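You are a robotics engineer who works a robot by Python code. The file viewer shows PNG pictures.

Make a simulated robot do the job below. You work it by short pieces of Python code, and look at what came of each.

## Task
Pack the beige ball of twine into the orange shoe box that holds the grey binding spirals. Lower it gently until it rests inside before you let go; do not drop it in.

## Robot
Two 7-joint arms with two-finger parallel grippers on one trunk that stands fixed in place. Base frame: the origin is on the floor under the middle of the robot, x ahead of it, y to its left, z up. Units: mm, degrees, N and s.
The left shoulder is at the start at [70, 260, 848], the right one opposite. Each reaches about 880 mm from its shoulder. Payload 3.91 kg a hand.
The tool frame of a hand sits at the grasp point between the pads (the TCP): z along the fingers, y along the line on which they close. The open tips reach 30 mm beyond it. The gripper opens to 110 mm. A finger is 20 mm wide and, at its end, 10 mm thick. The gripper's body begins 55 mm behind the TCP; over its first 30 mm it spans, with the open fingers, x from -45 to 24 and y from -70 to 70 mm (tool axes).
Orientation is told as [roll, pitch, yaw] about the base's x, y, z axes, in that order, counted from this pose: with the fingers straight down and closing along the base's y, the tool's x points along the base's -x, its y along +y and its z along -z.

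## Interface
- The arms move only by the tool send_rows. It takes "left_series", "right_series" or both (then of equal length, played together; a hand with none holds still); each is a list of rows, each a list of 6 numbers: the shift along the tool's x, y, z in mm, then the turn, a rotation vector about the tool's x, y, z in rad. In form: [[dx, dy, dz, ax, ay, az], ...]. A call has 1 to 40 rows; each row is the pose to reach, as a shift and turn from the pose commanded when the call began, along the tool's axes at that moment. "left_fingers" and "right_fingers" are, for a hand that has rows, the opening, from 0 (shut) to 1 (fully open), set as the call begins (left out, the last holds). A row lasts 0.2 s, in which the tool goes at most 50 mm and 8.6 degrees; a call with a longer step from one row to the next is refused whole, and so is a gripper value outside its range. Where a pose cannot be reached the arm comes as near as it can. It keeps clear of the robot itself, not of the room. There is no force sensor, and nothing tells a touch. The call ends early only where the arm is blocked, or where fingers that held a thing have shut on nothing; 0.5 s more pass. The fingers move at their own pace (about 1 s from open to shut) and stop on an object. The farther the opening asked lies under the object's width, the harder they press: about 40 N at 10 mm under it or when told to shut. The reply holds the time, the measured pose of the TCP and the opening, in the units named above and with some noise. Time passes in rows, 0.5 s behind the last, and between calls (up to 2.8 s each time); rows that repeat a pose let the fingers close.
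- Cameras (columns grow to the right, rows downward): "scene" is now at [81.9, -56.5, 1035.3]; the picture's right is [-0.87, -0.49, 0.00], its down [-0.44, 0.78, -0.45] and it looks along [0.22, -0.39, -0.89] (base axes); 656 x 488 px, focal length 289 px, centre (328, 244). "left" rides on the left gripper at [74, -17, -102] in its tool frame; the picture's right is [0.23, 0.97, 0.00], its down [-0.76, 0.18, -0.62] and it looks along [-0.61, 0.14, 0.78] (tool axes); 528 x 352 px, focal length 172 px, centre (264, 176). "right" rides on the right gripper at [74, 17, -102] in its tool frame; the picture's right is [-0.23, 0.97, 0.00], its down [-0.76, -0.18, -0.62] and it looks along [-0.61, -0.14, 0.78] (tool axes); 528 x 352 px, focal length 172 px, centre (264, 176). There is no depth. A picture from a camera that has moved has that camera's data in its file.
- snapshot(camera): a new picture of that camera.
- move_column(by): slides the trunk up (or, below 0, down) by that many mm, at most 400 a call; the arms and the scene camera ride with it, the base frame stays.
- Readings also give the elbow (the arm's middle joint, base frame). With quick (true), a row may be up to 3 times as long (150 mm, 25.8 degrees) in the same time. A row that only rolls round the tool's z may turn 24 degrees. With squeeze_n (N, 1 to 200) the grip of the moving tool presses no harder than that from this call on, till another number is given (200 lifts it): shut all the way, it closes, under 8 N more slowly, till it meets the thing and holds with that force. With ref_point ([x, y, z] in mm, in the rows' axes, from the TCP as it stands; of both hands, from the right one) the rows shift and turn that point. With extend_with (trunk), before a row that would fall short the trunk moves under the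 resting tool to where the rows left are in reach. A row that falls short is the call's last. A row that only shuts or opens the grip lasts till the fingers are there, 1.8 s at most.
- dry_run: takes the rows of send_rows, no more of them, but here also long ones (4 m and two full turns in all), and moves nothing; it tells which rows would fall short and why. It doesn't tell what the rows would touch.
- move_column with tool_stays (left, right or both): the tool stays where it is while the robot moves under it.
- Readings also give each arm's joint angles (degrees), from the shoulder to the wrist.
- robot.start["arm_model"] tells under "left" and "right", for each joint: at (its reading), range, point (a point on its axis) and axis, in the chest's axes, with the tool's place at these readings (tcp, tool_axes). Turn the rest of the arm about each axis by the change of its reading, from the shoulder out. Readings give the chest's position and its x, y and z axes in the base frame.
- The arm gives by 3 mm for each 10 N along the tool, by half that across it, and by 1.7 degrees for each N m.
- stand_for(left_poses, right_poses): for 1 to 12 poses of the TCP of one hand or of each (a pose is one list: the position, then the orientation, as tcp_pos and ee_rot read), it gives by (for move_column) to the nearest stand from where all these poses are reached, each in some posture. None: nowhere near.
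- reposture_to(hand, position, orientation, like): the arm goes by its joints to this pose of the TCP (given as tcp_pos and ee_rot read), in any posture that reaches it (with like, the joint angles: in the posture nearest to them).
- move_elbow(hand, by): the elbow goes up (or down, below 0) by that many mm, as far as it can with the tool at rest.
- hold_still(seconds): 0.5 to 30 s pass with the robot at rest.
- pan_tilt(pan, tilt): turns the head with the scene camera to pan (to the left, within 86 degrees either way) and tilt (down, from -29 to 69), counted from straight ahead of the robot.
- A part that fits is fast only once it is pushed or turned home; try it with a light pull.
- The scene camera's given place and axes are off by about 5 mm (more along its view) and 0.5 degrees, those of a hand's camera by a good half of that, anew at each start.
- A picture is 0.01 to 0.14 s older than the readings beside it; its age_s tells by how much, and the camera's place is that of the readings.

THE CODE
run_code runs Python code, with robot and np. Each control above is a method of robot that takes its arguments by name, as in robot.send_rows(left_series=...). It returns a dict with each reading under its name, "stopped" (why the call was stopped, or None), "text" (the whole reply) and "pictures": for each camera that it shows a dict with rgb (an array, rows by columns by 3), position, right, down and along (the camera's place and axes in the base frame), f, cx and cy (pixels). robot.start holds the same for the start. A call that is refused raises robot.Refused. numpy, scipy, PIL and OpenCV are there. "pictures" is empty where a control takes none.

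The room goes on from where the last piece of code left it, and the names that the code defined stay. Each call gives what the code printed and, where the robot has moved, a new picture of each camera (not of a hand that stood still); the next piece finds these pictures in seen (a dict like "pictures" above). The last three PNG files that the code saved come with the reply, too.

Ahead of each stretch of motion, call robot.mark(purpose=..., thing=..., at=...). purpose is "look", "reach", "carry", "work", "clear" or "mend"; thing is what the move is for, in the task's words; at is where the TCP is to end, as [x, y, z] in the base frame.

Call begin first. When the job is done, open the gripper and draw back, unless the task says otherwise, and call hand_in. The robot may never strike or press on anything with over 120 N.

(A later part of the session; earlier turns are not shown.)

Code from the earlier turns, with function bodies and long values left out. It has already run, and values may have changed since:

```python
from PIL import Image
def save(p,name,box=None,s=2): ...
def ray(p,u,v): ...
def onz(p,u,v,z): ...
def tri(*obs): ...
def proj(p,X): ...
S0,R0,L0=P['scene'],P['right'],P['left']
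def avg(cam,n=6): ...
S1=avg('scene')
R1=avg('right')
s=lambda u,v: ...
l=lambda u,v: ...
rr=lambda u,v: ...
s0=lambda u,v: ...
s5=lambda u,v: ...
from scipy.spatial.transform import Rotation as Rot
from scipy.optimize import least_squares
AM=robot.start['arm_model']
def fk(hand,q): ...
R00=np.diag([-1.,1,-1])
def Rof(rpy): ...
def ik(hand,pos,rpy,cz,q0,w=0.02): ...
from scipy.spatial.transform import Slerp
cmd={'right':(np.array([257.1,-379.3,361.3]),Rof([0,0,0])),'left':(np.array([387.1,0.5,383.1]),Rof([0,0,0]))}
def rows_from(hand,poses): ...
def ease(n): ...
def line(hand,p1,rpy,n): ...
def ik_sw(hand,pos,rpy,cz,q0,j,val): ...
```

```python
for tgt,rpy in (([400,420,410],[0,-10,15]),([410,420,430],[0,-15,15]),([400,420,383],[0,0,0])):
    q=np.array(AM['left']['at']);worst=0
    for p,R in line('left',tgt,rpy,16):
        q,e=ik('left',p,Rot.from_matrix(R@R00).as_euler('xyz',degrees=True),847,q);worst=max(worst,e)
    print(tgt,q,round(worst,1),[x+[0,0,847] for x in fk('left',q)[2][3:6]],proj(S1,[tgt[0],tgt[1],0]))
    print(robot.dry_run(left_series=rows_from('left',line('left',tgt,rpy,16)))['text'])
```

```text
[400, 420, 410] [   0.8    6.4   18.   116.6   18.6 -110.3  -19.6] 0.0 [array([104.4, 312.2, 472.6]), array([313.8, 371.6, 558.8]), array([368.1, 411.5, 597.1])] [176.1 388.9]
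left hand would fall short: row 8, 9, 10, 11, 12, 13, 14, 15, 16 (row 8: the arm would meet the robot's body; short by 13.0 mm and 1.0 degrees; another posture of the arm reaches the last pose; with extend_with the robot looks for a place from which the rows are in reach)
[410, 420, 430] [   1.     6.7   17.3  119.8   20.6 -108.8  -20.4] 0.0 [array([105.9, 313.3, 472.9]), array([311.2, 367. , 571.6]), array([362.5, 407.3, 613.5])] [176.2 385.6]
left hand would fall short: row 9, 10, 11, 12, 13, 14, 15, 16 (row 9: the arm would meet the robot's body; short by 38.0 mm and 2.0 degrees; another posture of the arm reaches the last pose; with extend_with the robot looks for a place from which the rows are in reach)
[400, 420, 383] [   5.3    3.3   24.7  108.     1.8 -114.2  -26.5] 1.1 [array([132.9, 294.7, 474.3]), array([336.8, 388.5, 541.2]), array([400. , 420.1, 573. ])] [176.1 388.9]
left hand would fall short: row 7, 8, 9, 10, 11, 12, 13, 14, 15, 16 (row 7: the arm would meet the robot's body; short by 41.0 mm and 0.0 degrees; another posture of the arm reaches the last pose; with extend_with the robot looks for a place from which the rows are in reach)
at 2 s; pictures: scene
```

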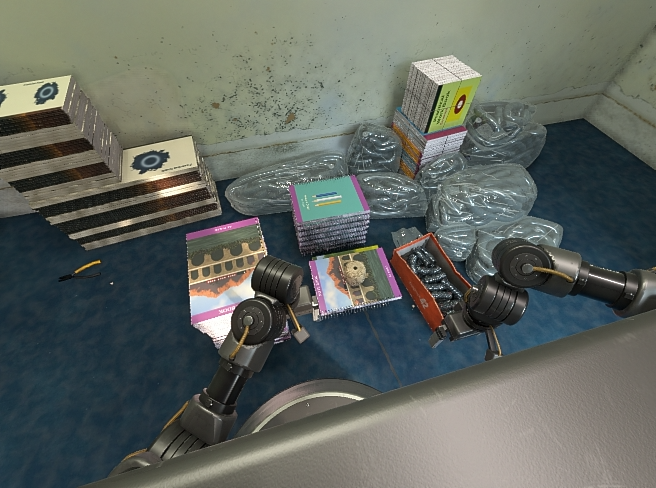

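```python
for tgt,rpy in (([520,150,690],[0,-55,0]),([540,120,700],[0,-60,-25]),([500,100,690],[0,-60,-30]),([560,180,700],[0,-60,-10]),([450,420,450],[0,-30,15])):
    q=np.array(AM['left']['at']);worst=0
    for p,R in line('left',tgt,rpy,16):
        q,e=ik('left',p,Rot.from_matrix(R@R00).as_euler('xyz',degrees=True),847,q);worst=max(worst,e)
    print(tgt,q,round(worst,1),[x+[0,0,847] for x in fk('left',q)[2][3:6]])
    print(robot.dry_run(left_series=rows_from('left',line('left',tgt,rpy,16)))['text'])
```

```text
[520, 150, 690] [  24.3  -21.6    4.3  137.1  -51.2 -110.8   34.1] 9.6 [array([243.1, 123.2, 538.3]), array([352.5, 190.7, 734. ]), array([364.4, 150.1, 799. ])]
left hand would fall short: row 6, 7, 8, 9, 10, 11, 12 (row 6: joint 6 at its end (1 is at the shoulder); short by 31.0 mm and 4.0 degrees; another posture of the arm reaches the last pose; with extend_with the robot looks for a place from which the rows are in reach)
[540, 120, 700] [  24.1  -12.8  -12.1  133.9   21.1 -101.9  -30.6] 0.0 [array([247.6, 170.3, 523.9]), array([357.5, 162.5, 730.5]), array([390.9, 189.6, 795. ])]
left hand would fall short: row 12 (row 12: the arm would meet the robot's body; short by 28.0 mm and 5.0 degrees; another posture of the arm reaches the last pose; with extend_with the robot looks for a place from which the rows are in reach)
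[500, 100, 690] [  20.3  -10.4  -18.8  139.5   26.4 -104.   -32.5] 0.0 [array([225.9, 182.2, 509.9]), array([323.9, 155. , 720.7]), array([357.5, 182.3, 785. ])]
every row is in reach
[560, 180, 700] [ 26.4   2.3 -15.7 133.2  11.9 -98.5  -2.4] 0.0 [array([264.9, 267.3, 521.4]), array([369.5, 210.3, 722.9]), array([398. , 208.6, 795. ])]
every row is in reach
[450, 420, 450] [  3.   -0.5  21.1 121.4  21.7 -94.6 -27.7] 0.0 [array([118.8, 268.2, 470.7]), array([313.3, 346.2, 575. ]), array([358.2, 395.5, 614.6])]
every row is in reach
at 2 s; pictures: scene
```

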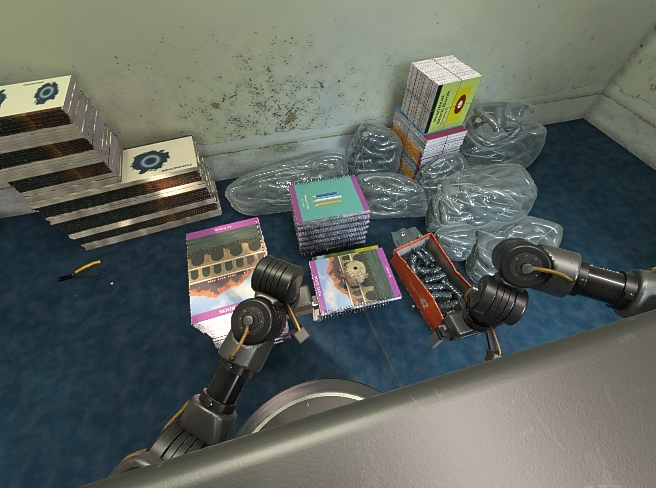

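```python
def ease(n,k=3):
    v=np.array([min(1,(i+.6)/k,(n-i-.4)/k) for i in range(n)]);return np.cumsum(v)/v.sum()
def go(right=None,left=None,**kw):
    a={}
    if right: a['right_series']=rows_from('right',right)
    if left: a['left_series']=rows_from('left',left)
    r=robot.send_rows(**a,**kw)
    if right: cmd['right']=(np.array(right[-1][0]),right[-1][1])
    if left: cmd['left']=(np.array(left[-1][0]),left[-1][1])
    return r
RP=line('right',[573,-240,295],[0,0,100],15);LP=line('left',[560,180,705],[0,-60,-10],15)
d=robot.dry_run(right_series=rows_from('right',RP),left_series=rows_from('left',LP))['text'];print(d)
if 'short' not in d:
    robot.mark(purpose='reach',thing='beige ball of twine',at=[573,-240,295])
    r=go(RP,LP,right_fingers=1.0);print(r['stopped'],r['text'])
```

```text
every row is in reach
None time_s: 5.0
left_tcp_pos: [560.2, 177.5, 706.6]
left_ee_rot: [-0.6, -60.1, -9.7]
left_grip_width: 110.3
left_joint angles: [27.0, 1.6, -15.2, 133.4, 11.1, -99.4, -2.2]
left_elbow: [265.6, 264.0, 523.1]
right_tcp_pos: [574.0, -238.7, 294.6]
right_ee_rot: [0.1, 0.2, 99.8]
right_grip_width: 110.3
right_joint angles: [61.6, 17.2, -93.0, 47.2, -63.0, -12.0, 18.0]
right_elbow: [396.8, -340.8, 669.3]
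left joints allow a turn about the tool's z of: [170.0, -170.0]
right joints allow a turn about the tool's z of: [350.0, -220.0]
trunk travel left (down, up): [-358.0, 582.0]
chest position: [0.3, 0.4, 846.3]
chest axes: [[1.0, 0.0, -0.0001], [0.0, 1.0, 0.0001], [0.0001, -0.0001, 1.0]]
head pan, tilt: [-15.0, 54.9]
at 5 s; pictures: scene, right, left
```

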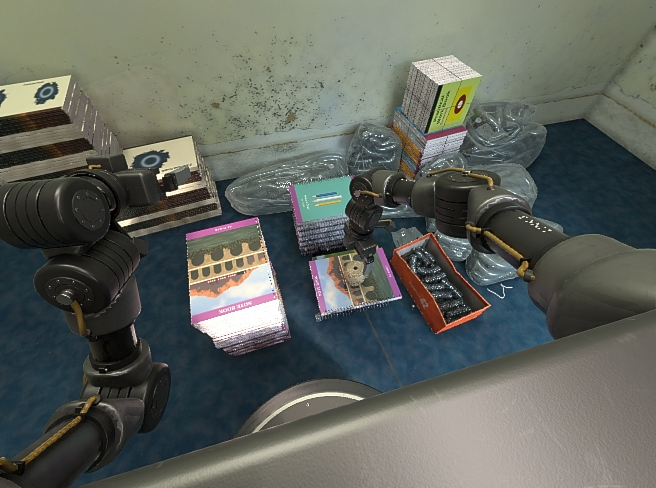

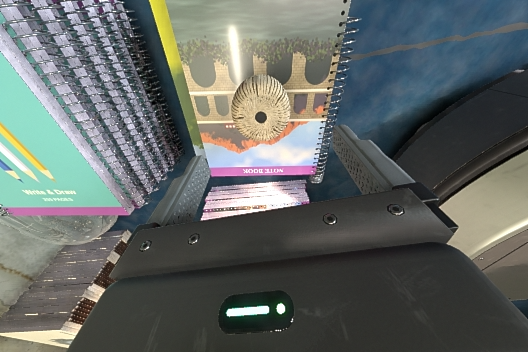

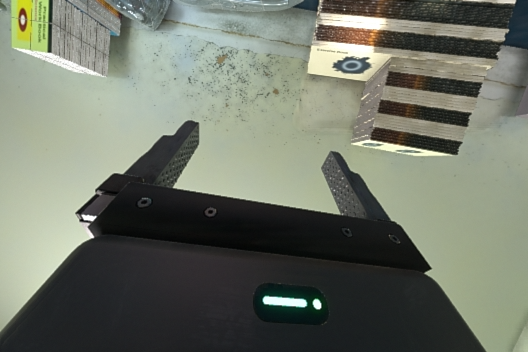

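```python
S2=avg('scene');R2=avg('right')
print(robot.snapshot(camera='right')['text'])
save(S2,'a.png',(380,220,500,345),8)
save(R2,'b.png',(180,40,360,200),6)
```

```text
taken
at 5 s; pictures: a.png, b.png
```

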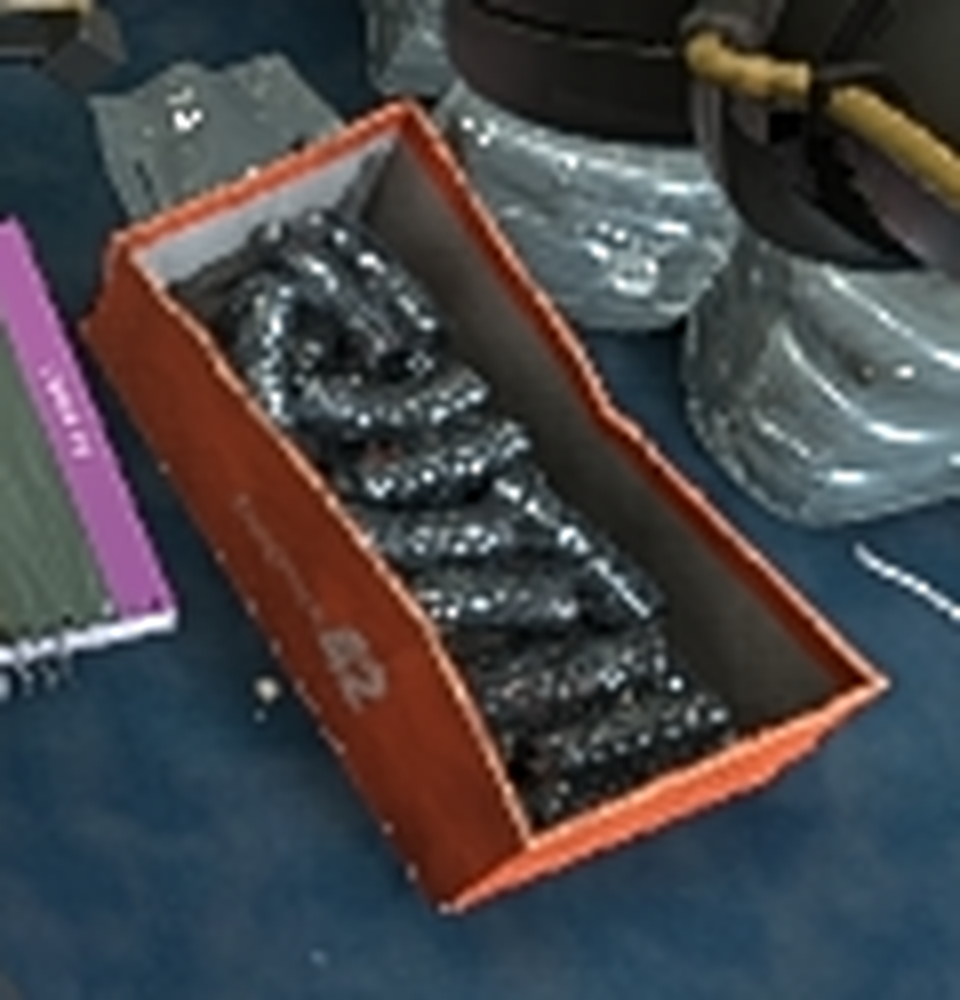

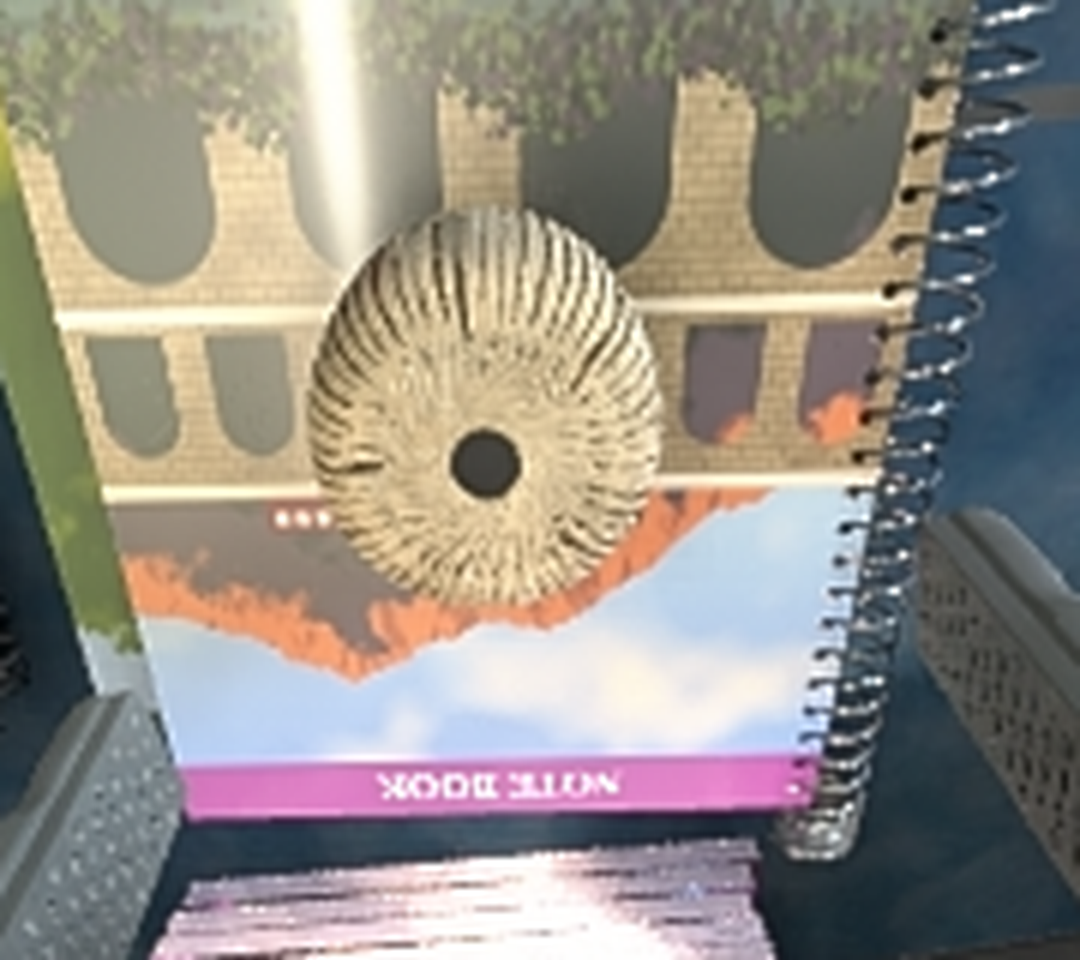

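```python
r2=lambda u,v:(R2,180+u/6,40+v/6)
s2=lambda u,v:(S2,380+u/8,220+v/8)
print('hole',tri(r2(486,463),l(644,622)),tri(r2(486,463),s(387,336)),tri(r2(486,463),s(387,336),l(644,622)))
print('book corner',tri(r2(190,820),l(1030,750),s(64,288)))
print('book orange tip',tri(r2(358,682),s(187,365)))
for z in (150,158,165): 
    a,b=onz(*r2(308,425),z),onz(*r2(662,410),z);c,d=onz(*r2(485,207),z),onz(*r2(485,606),z)
    print(z,(a+b)/2,np.linalg.norm(a-b),(c+d)/2,np.linalg.norm(c-d))
print('near left',tri(s2(530,848),rr(433,165)),'near right',tri(s2(888,682),rr(106,279)))
print('spiral end',tri(s2(655,612),rr(345,360)))
robot.mark(purpose='reach',thing='beige ball of twine',at=[573,-240,295])
r=robot.move_column(by=-240,tool_stays='right');print(r['stopped'],r['text'])
```

```text
hole (array([ 576. , -241.9,  192.9]), [1.7, 1.7]) (array([ 578.3, -239.3,  191.2]), [1.2, 1.2]) (array([ 576.8, -240.6,  192.8]), [0.6, 2.9, 3.1])
book corner (array([ 687.9, -100.4,  121.8]), [1.2, 3.4, 2.2])
book orange tip (array([ 624.6, -150.4,  123.7]), [1.3, 1.3])
150 [ 578.7 -236.2  150. ] 82.83384630676707 [ 578.7 -233.4  150. ] 91.23129826174949
158 [ 578.4 -238.7  158. ] 80.15313930654801 [ 578.4 -236.   158. ] 88.27882906234014
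165 [ 578.1 -240.9  165. ] 77.80752068135648 [ 578.1 -238.3  165. ] 85.69541851285696
near left (array([ 333.6, -475.9,  127.7]), [4.5, 4.5]) near right (array([ 354.5, -647. ,  135.1]), [0.1, 0.1])
spiral end (array([ 392.8, -536. ,  182. ]), [4.1, 4.1])
None time_s: 9.0
left_tcp_pos: [560.2, 178.2, 465.6]
left_ee_rot: [-0.6, -60.1, -9.6]
left_grip_width: 110.3
left_joint angles: [27.1, 2.2, -15.8, 133.3, 11.6, -99.2, -1.9]
left_elbow: [268.9, 266.3, 283.9]
right_tcp_pos: [574.3, -238.4, 294.7]
right_ee_rot: [0.1, 0.1, 99.8]
right_grip_width: 110.3
right_joint angles: [86.7, 28.0, -93.7, 82.5, -84.5, -2.3, 44.6]
right_elbow: [415.8, -409.4, 585.5]
trunk travel left (down, up): [-118.0, 822.0]
chest position: [0.3, -0.6, 607.6]
chest axes: [[1.0, 0.0, -0.0002], [0.0, 1.0, 0.0001], [0.0002, -0.0001, 1.0]]
head pan, tilt: [-15.0, 55.0]
at 9 s; pictures: scene, left
```

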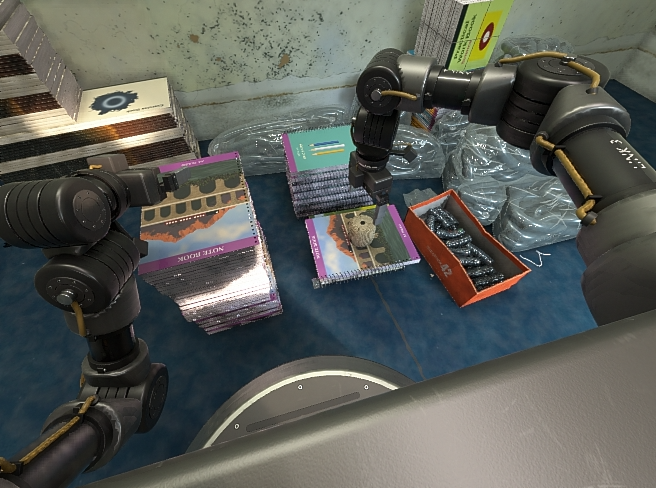

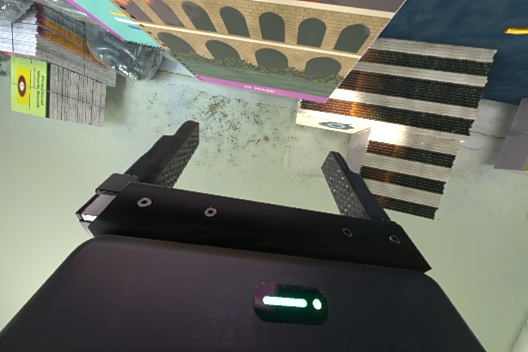

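```python
S3=avg('scene');save(S3,'a.png',(395,180,545,315),8)
cmd['right']=(np.array([573.7,-239.2,294.8]),Rof([0,0,100]))
RP=line('right',[578,-240,170],[0,0,100],8)
d=robot.dry_run(right_series=rows_from('right',RP))['text'];print(d)
if 'short' not in d:
    robot.mark(purpose='reach',thing='beige ball of twine',at=[578,-240,170])
    r=go(RP);print(r['stopped'],r['text'])
```

```text
every row is in reach
None time_s: 11.1
left_tcp_pos: [559.8, 177.8, 464.7]
left_ee_rot: [-0.6, -60.0, -9.6]
left_grip_width: 110.3
left_joint angles: [27.0, 2.2, -15.8, 133.2, 11.6, -99.1, -1.9]
left_elbow: [269.0, 264.0, 284.3]
right_tcp_pos: [580.2, -237.4, 170.0]
right_ee_rot: [0.1, 0.1, 99.8]
right_grip_width: 110.3
right_joint angles: [80.4, 22.7, -110.4, 71.3, -64.5, -0.9, 40.1]
right_elbow: [424.3, -380.3, 538.5]
right joints allow a turn about the tool's z of: [140.0, -230.0]
trunk travel left (down, up): [-118.0, 822.0]
chest position: [0.3, -0.6, 607.8]
chest axes: [[1.0, 0.0, -0.0001], [0.0, 1.0, 0.0], [0.0001, 0.0, 1.0]]
head pan, tilt: [-15.0, 54.9]
at 11 s; pictures: scene, right, a.png
```

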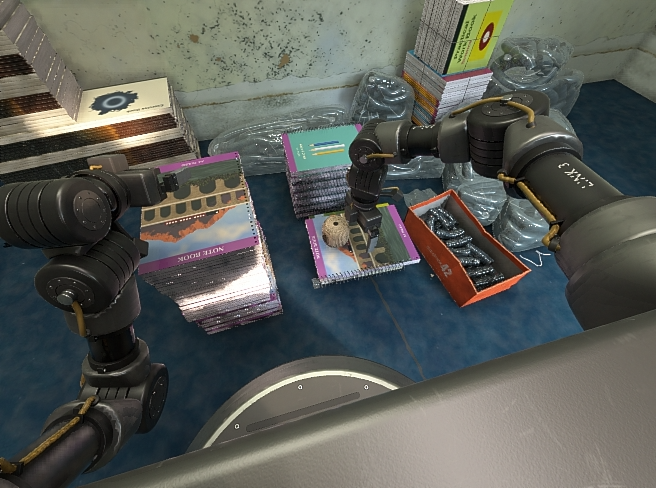

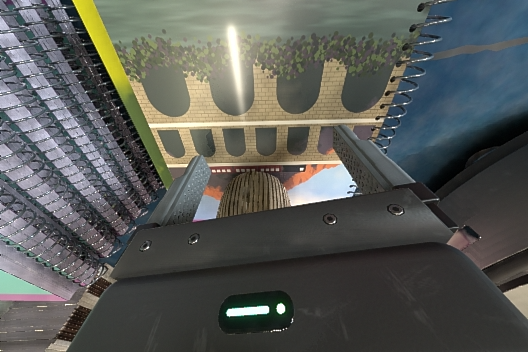

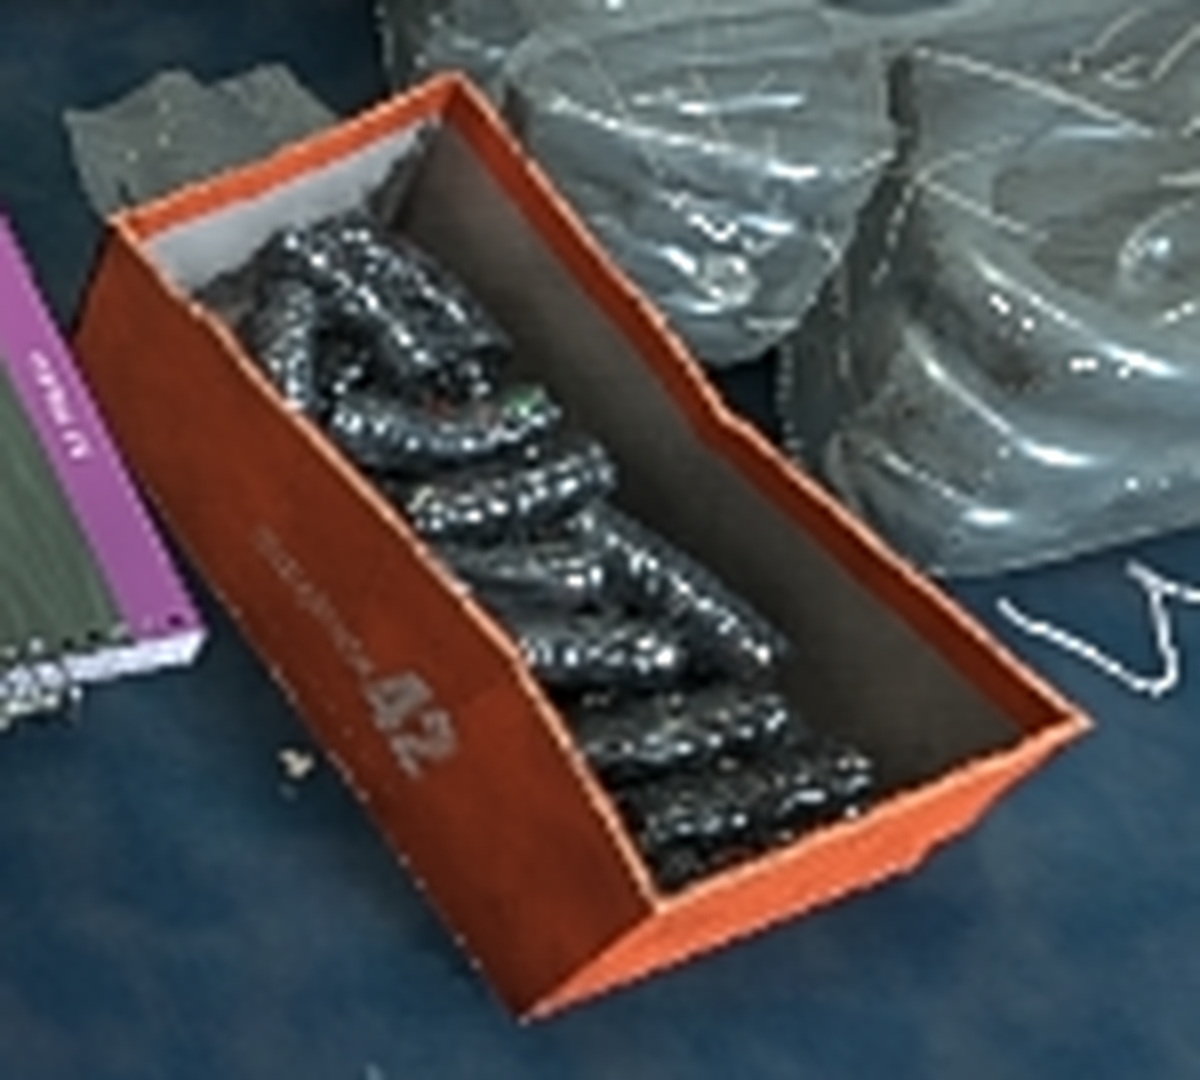

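```python
S4a=seen['scene'];S4=avg('scene');R4=avg('right')
im=Image.new('RGB',(1440,1200))
for i,p in enumerate((S3,S4a,S4)):
    save(p,'/tmp/t.png',(300,190,420,290),6);im.paste(Image.open('/tmp/t.png'),((i%2)*720,(i//2)*600))
im.save('a.png')
save(R4,'b.png',(160,100,400,250),5)
```

```text
at 11 s; pictures: t.png, a.png, b.png
```

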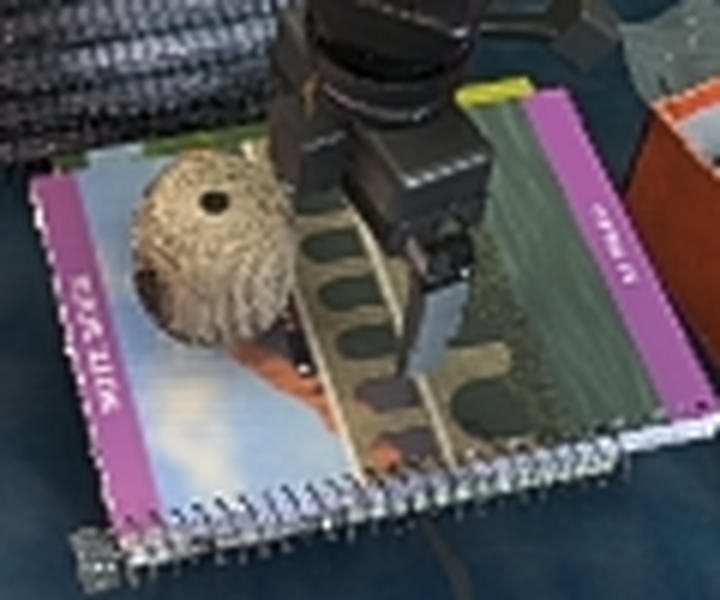

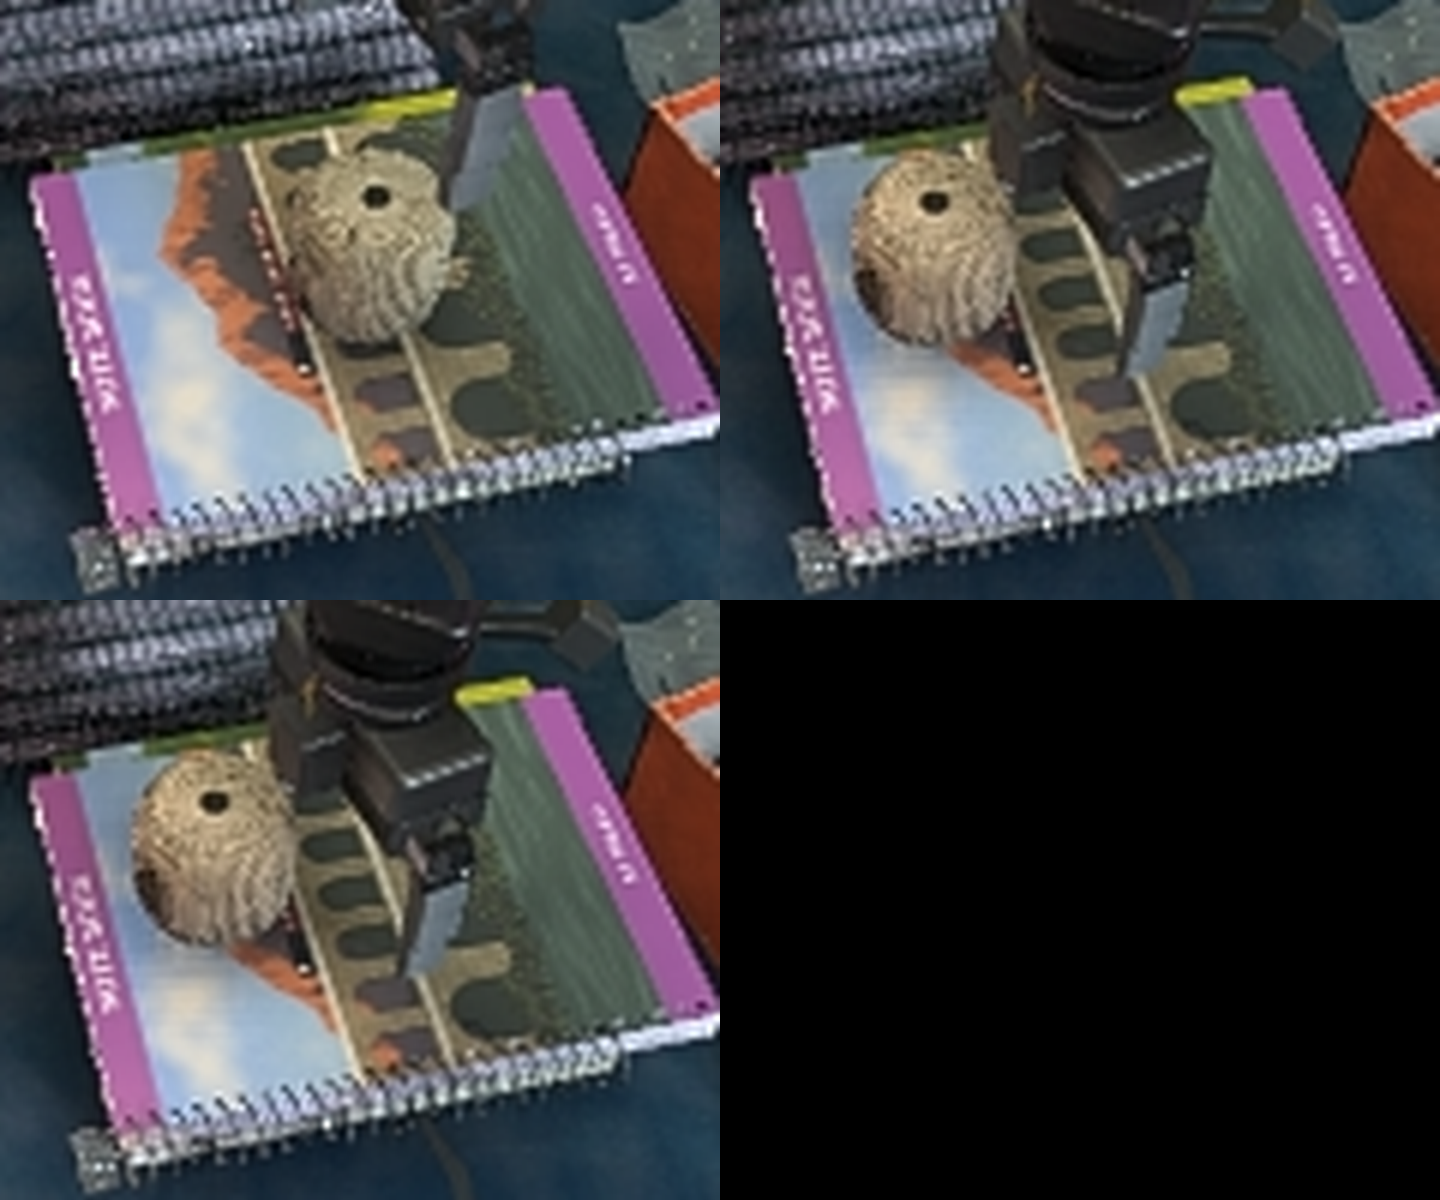

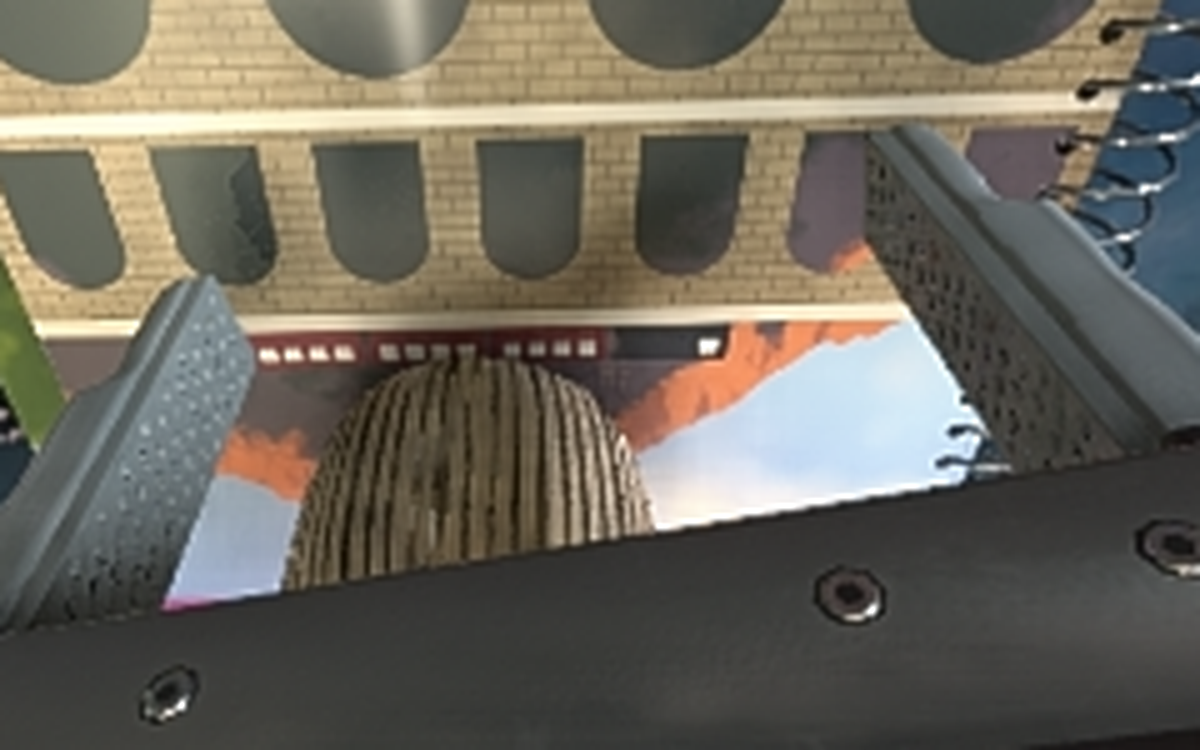

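```python
a=onz(S3,300+377/6,190+195/6,193);b=onz(S4,300+214/6,190+202/6,193)
print(a,b,b-a)
ball=np.array([578,-240,158.])+(b-a);print(ball)
print('in tool',Rof([0,0,99.8]).T@(ball-[580.2,-237.4,170]))
from PIL import ImageDraw
save(R4,'b.png',(160,100,400,250),5);im=Image.open('b.png');dr=ImageDraw.Draw(im)
for z,rad in ((122,22),(130,30),(140,36),(158,39.5)):
    pts=[tuple((proj(R4,[ball[0]+rad*np.cos(t),ball[1]+rad*np.sin(t),z])-[160,100])*5) for t in np.linspace(0,6.29,50)]
    dr.line(pts,fill='red')
im.save('b.png')
```

```text
[ 580.9 -241.2  193. ] [ 596.5 -168.5  193. ] [15.5 72.7  0. ]
[ 593.5 -167.3  158. ]
in tool [-66.8 -25.1  12. ]
at 11 s; pictures: b.png
```

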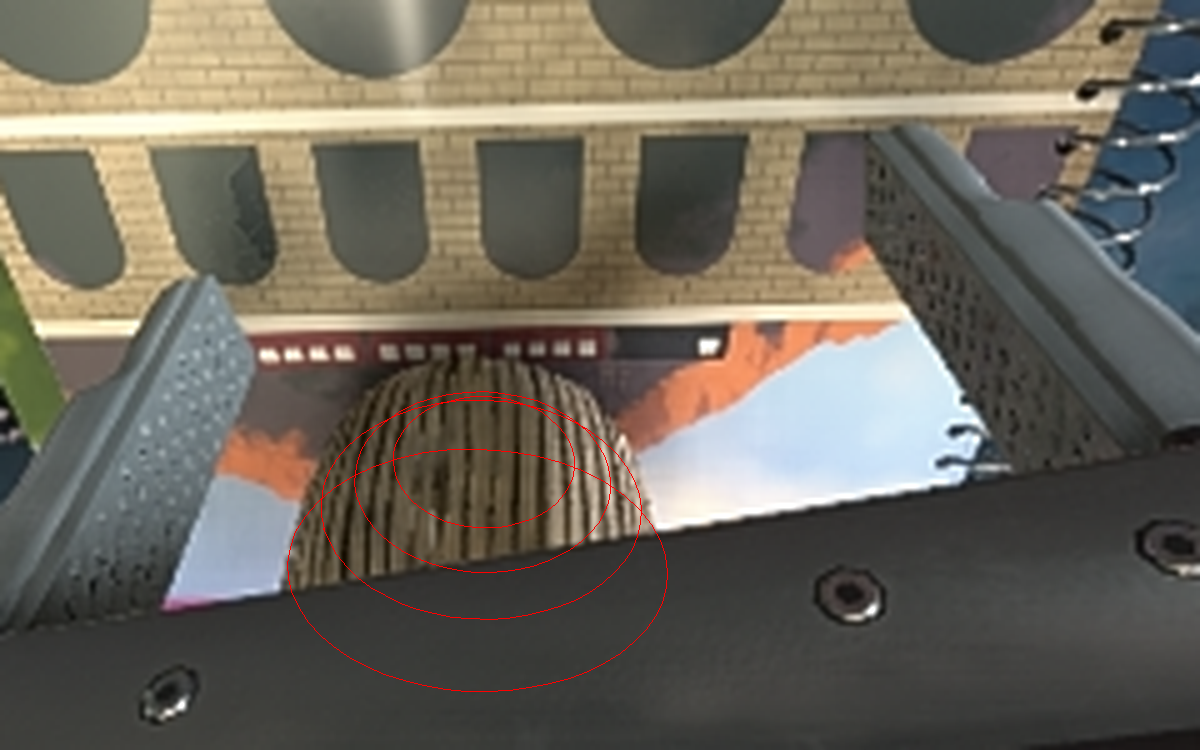

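```python
cmd['right']=(np.array([580.2,-237.4,170.0]),Rof([0,0,100]))
p0,Ra=cmd['right']
RP=[(p0+Ra@np.array([-66*t,-26*(1-(1-min(t,1))**2.5),0]),Ra) for t in ease(7)]
d=robot.dry_run(right_series=rows_from('right',RP))['text'];print(d,RP[-1][0])
if 'short' not in d:
    robot.mark(purpose='reach',thing='beige ball of twine',at=[float(x) for x in RP[-1][0]])
    r=go(RP);print(r['stopped'],r['text'])
```

```text
every row is in reach [ 594.3 -167.9  170. ]
None time_s: 12.8
left_tcp_pos: [559.8, 177.8, 464.6]
left_ee_rot: [-0.6, -60.0, -9.6]
left_grip_width: 110.3
left_joint angles: [27.0, 2.2, -15.8, 133.2, 11.6, -99.1, -1.9]
left_elbow: [269.0, 264.0, 284.3]
right_tcp_pos: [592.5, -169.5, 168.8]
right_ee_rot: [0.1, 0.1, 99.8]
right_grip_width: 110.3
right_joint angles: [79.5, 13.0, -109.2, 63.0, -66.3, 0.3, 42.1]
right_elbow: [437.8, -317.5, 532.1]
right joints allow a turn about the tool's z of: [140.0, -230.0]
trunk travel left (down, up): [-118.0, 822.0]
chest position: [0.3, -0.6, 607.7]
chest axes: [[1.0, 0.0, -0.0002], [0.0, 1.0, 0.0], [0.0002, 0.0, 1.0]]
head pan, tilt: [-15.0, 54.9]
at 13 s; pictures: scene, right
```

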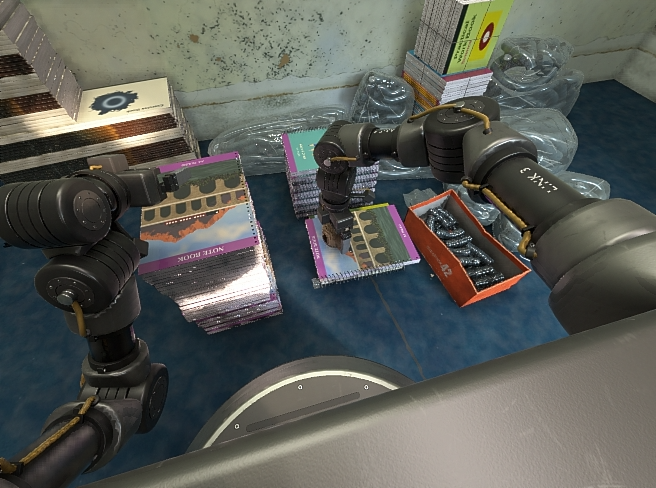

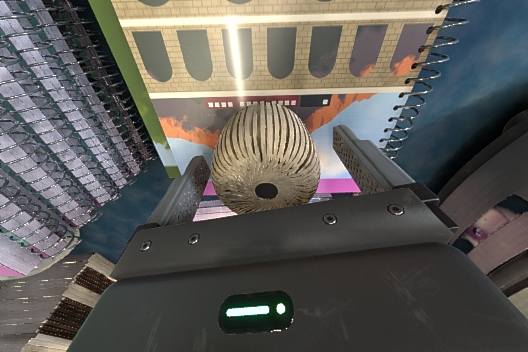

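```python
R5=avg('right')
h=onz(R5,266.3,190.7,193);off=Rof([0,0,99.8]).T@(h-np.array(r['right_tcp_pos']));print('hole',h,off)
print(tri((R5,266.3,190.7),(S4,300+214/6,190+202/6)))
print('train window',tri((R5,325.3,101.3),(R4,160+708/5,100+346/5),(S4,300+305/6,190+369/6)))
s3=lambda u,v:(S3,395+u/8,180+v/8)
print('near left',tri(s2(530,848),s3(659,908),rr(433,165)))
print('near right',tri(s2(888,682),s3(1092,720),rr(106,279)))
print('far left',tri(s2(118,240),s3(112,220),l(383,594)))
print('far right',tri(s2(407,100),s3(453,72),l(35,592)))
print('kinks',tri(s2(432,628),s3(522,660),rr(490,330)),tri(s2(613,405),s3(728,408),rr(318,455)))
for z in (30,45,60,75):
    print(z,'spiral ends',[onz(*s3(*q),z)[:2] for q in ((870,770),(790,715),(785,655),(610,465),(555,405),(505,350),(345,220))])
if abs(off[0])<6 and abs(off[1])<6:
    robot.mark(purpose='reach',thing='beige ball of twine',at=[593,-169,169])
    r=go([cmd['right']],right_fingers=0.0,squeeze_n=15);print(r['stopped'],r['text'])
```

```text
hole [ 592.2 -171.3  193. ] [  1.7   0.6 -24.2]
(array([ 593.9, -169.3,  193. ]), [2.3, 2.3])
train window (array([ 542. , -200.8,  121.9]), [1.7, 0.2, 1.5])
near left (array([ 335.8, -478.5,  119.7]), [3.8, 1.8, 5.5])
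near right (array([ 355.9, -650. ,  129.9]), [0.5, 1.8, 1.5])
far left (array([ 660.5, -433.5,  110.7]), [0.9, 2.1, 1.2])
far right (array([ 701.6, -608.9,  109.7]), [0.5, 1.8, 1.9])
kinks (array([ 432.8, -484.8,  118.2]), [2.2, 2.0, 4.1]) (array([ 518.5, -627.1,  101.2]), [1.9, 1.5, 1.0])
30 spiral ends [array([ 392.5, -645. ]), array([ 421.6, -629.6]), array([ 445.9, -643.3]), array([ 546.2, -626.4]), array([ 580.3, -620.7]), array([ 612.6, -615.5]), array([ 698.7, -584.3])]
45 spiral ends [array([ 387.3, -632.9]), array([ 415.8, -617.8]), array([ 439.7, -631.3]), array([ 538. , -614.6]), array([ 571.4, -609.1]), array([ 603.1, -604. ]), array([ 687.6, -573.3])]
60 spiral ends [array([ 382.1, -620.8]), array([ 410., -606.]), array([ 433.4, -619.2]), array([ 529.8, -602.9]), array([ 562.5, -597.4]), array([ 593.7, -592.4]), array([ 676.4, -562.4])]
75 spiral ends [array([ 376.8, -608.7]), array([ 404.2, -594.2]), array([ 427.1, -607.1]), array([ 521.5, -591.1]), array([ 553.7, -585.8]), array([ 584.2, -580.9]), array([ 665.2, -551.5])]
None time_s: 16.4
left_tcp_pos: [559.8, 177.8, 464.6]
left_ee_rot: [-0.6, -60.0, -9.6]
left_grip_width: 110.3
left_joint angles: [27.0, 2.2, -15.8, 133.2, 11.6, -99.1, -1.9]
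left_elbow: [269.0, 264.0, 284.3]
right_tcp_pos: [593.1, -170.9, 168.8]
right_ee_rot: [0.2, 0.1, 99.9]
right_grip_width: 71.7
right_joint angles: [79.5, 12.9, -109.2, 62.8, -66.5, 0.5, 41.9]
right_elbow: [435.7, -316.2, 530.1]
right joints allow a turn about the tool's z of: [140.0, -230.0]
trunk travel left (down, up): [-118.0, 822.0]
chest position: [0.3, -0.6, 607.8]
chest axes: [[1.0, 0.0, -0.0001], [0.0, 1.0, 0.0], [0.0001, 0.0, 1.0]]
head pan, tilt: [-15.0, 54.9]
at 16 s; pictures: scene, right
```

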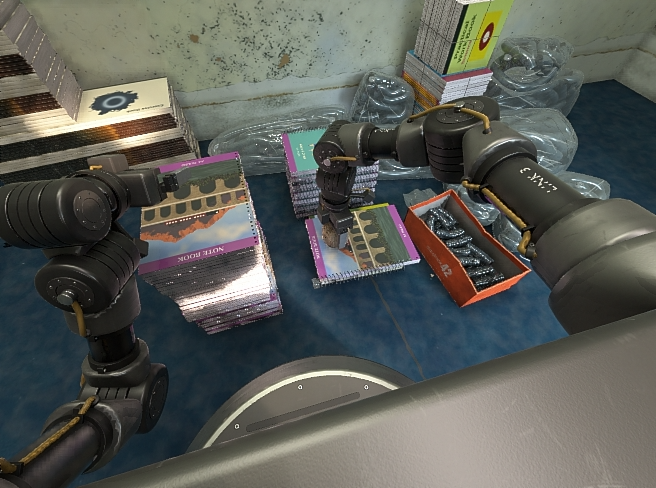

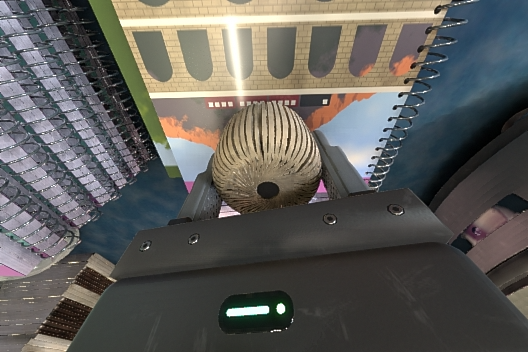

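```python
R6=avg('right')
cmd['right']=(np.array([593.5,-169.5,169.3]),Rof([0,0,100]))
def bez(ps,n,R):
    ps=np.array(ps,float);t=np.linspace(0,1,400)[:,None]
    c=(1-t)**3*ps[0]+3*t*(1-t)**2*ps[1]+3*t*t*(1-t)*ps[2]+t**3*ps[3]
    L=np.r_[0,np.cumsum(np.linalg.norm(np.diff(c,axis=0),axis=1))]
    return [(np.array([np.interp(e*L[-1],L,c[:,k]) for k in range(3)]),R) for e in ease(n,4)]
p0,Ra=cmd['right']
RP=bez([p0,p0+[0,0,120],[535,-440,260],[512,-546,205]],16,Ra)
print(np.array([p for p,_ in RP]))
d=robot.dry_run(right_series=rows_from('right',RP+[(np.array([512,-546,z]),Ra) for z in (170,130,100,70)]))['text'];print(d)
if 'short' not in d:
    robot.mark(purpose='carry',thing='beige ball of twine',at=[512,-546,205])
    r=go(RP);print(r['stopped'],r['text'])
```

```text
[[ 593.5 -169.7  174.6]
 [ 592.9 -172.1  188.5]
 [ 590.7 -182.3  208.9]
 [ 585.6 -206.1  229.3]
 [ 578.7 -238.1  242.6]
 [ 571.3 -272.   249.6]
 [ 563.9 -306.6  252.5]
 [ 556.4 -341.2  252.4]
 [ 548.9 -375.8  250. ]
 [ 541.4 -410.1  245.5]
 [ 534.1 -444.2  239.1]
 [ 526.8 -477.9  230.8]
 [ 520.3 -507.6  221.3]
 [ 515.8 -528.7  213.1]
 [ 513.  -541.3  207.4]
 [ 512.  -546.   205. ]]
every row is in reach
None time_s: 20.0
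left_tcp_pos: [559.8, 177.6, 464.7]
left_ee_rot: [-0.6, -60.0, -9.6]
left_grip_width: 110.3
left_joint angles: [27.1, 2.1, -15.8, 133.3, 11.6, -99.2, -1.9]
left_elbow: [270.2, 266.8, 284.5]
right_tcp_pos: [510.8, -547.8, 204.4]
right_ee_rot: [0.1, 0.0, 100.1]
right_grip_width: 71.7
right_joint angles: [86.5, 56.4, -116.5, 72.3, -61.3, 6.7, 8.0]
right_elbow: [302.8, -560.1, 582.6]
right joints allow a turn about the tool's z of: [170.0, -190.0]
trunk travel left (down, up): [-118.0, 822.0]
chest position: [0.4, -0.8, 607.3]
chest axes: [[1.0, 0.0, -0.0003], [0.0, 1.0, 0.0004], [0.0003, -0.0004, 1.0]]
head pan, tilt: [-15.0, 54.9]
at 20 s; pictures: scene, right
```

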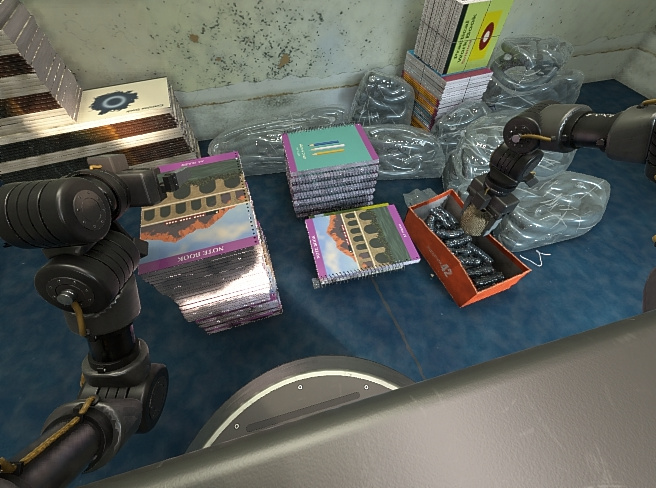

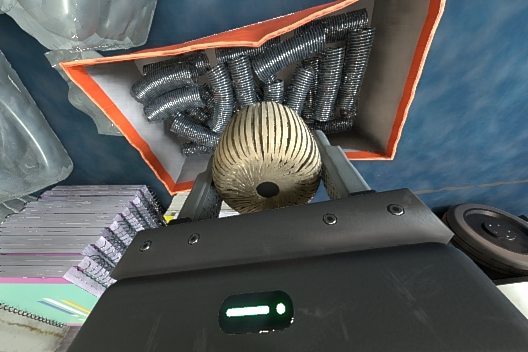

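```python
R7=avg('right');S7=avg('scene')
save(R7,'a.png',(110,0,410,170),5)
save(S7,'b.png',(395,180,545,315),8)
save(R1,'c.png',(190,135,280,225),11)
```

```text
at 20 s; pictures: a.png, b.png, c.png
```

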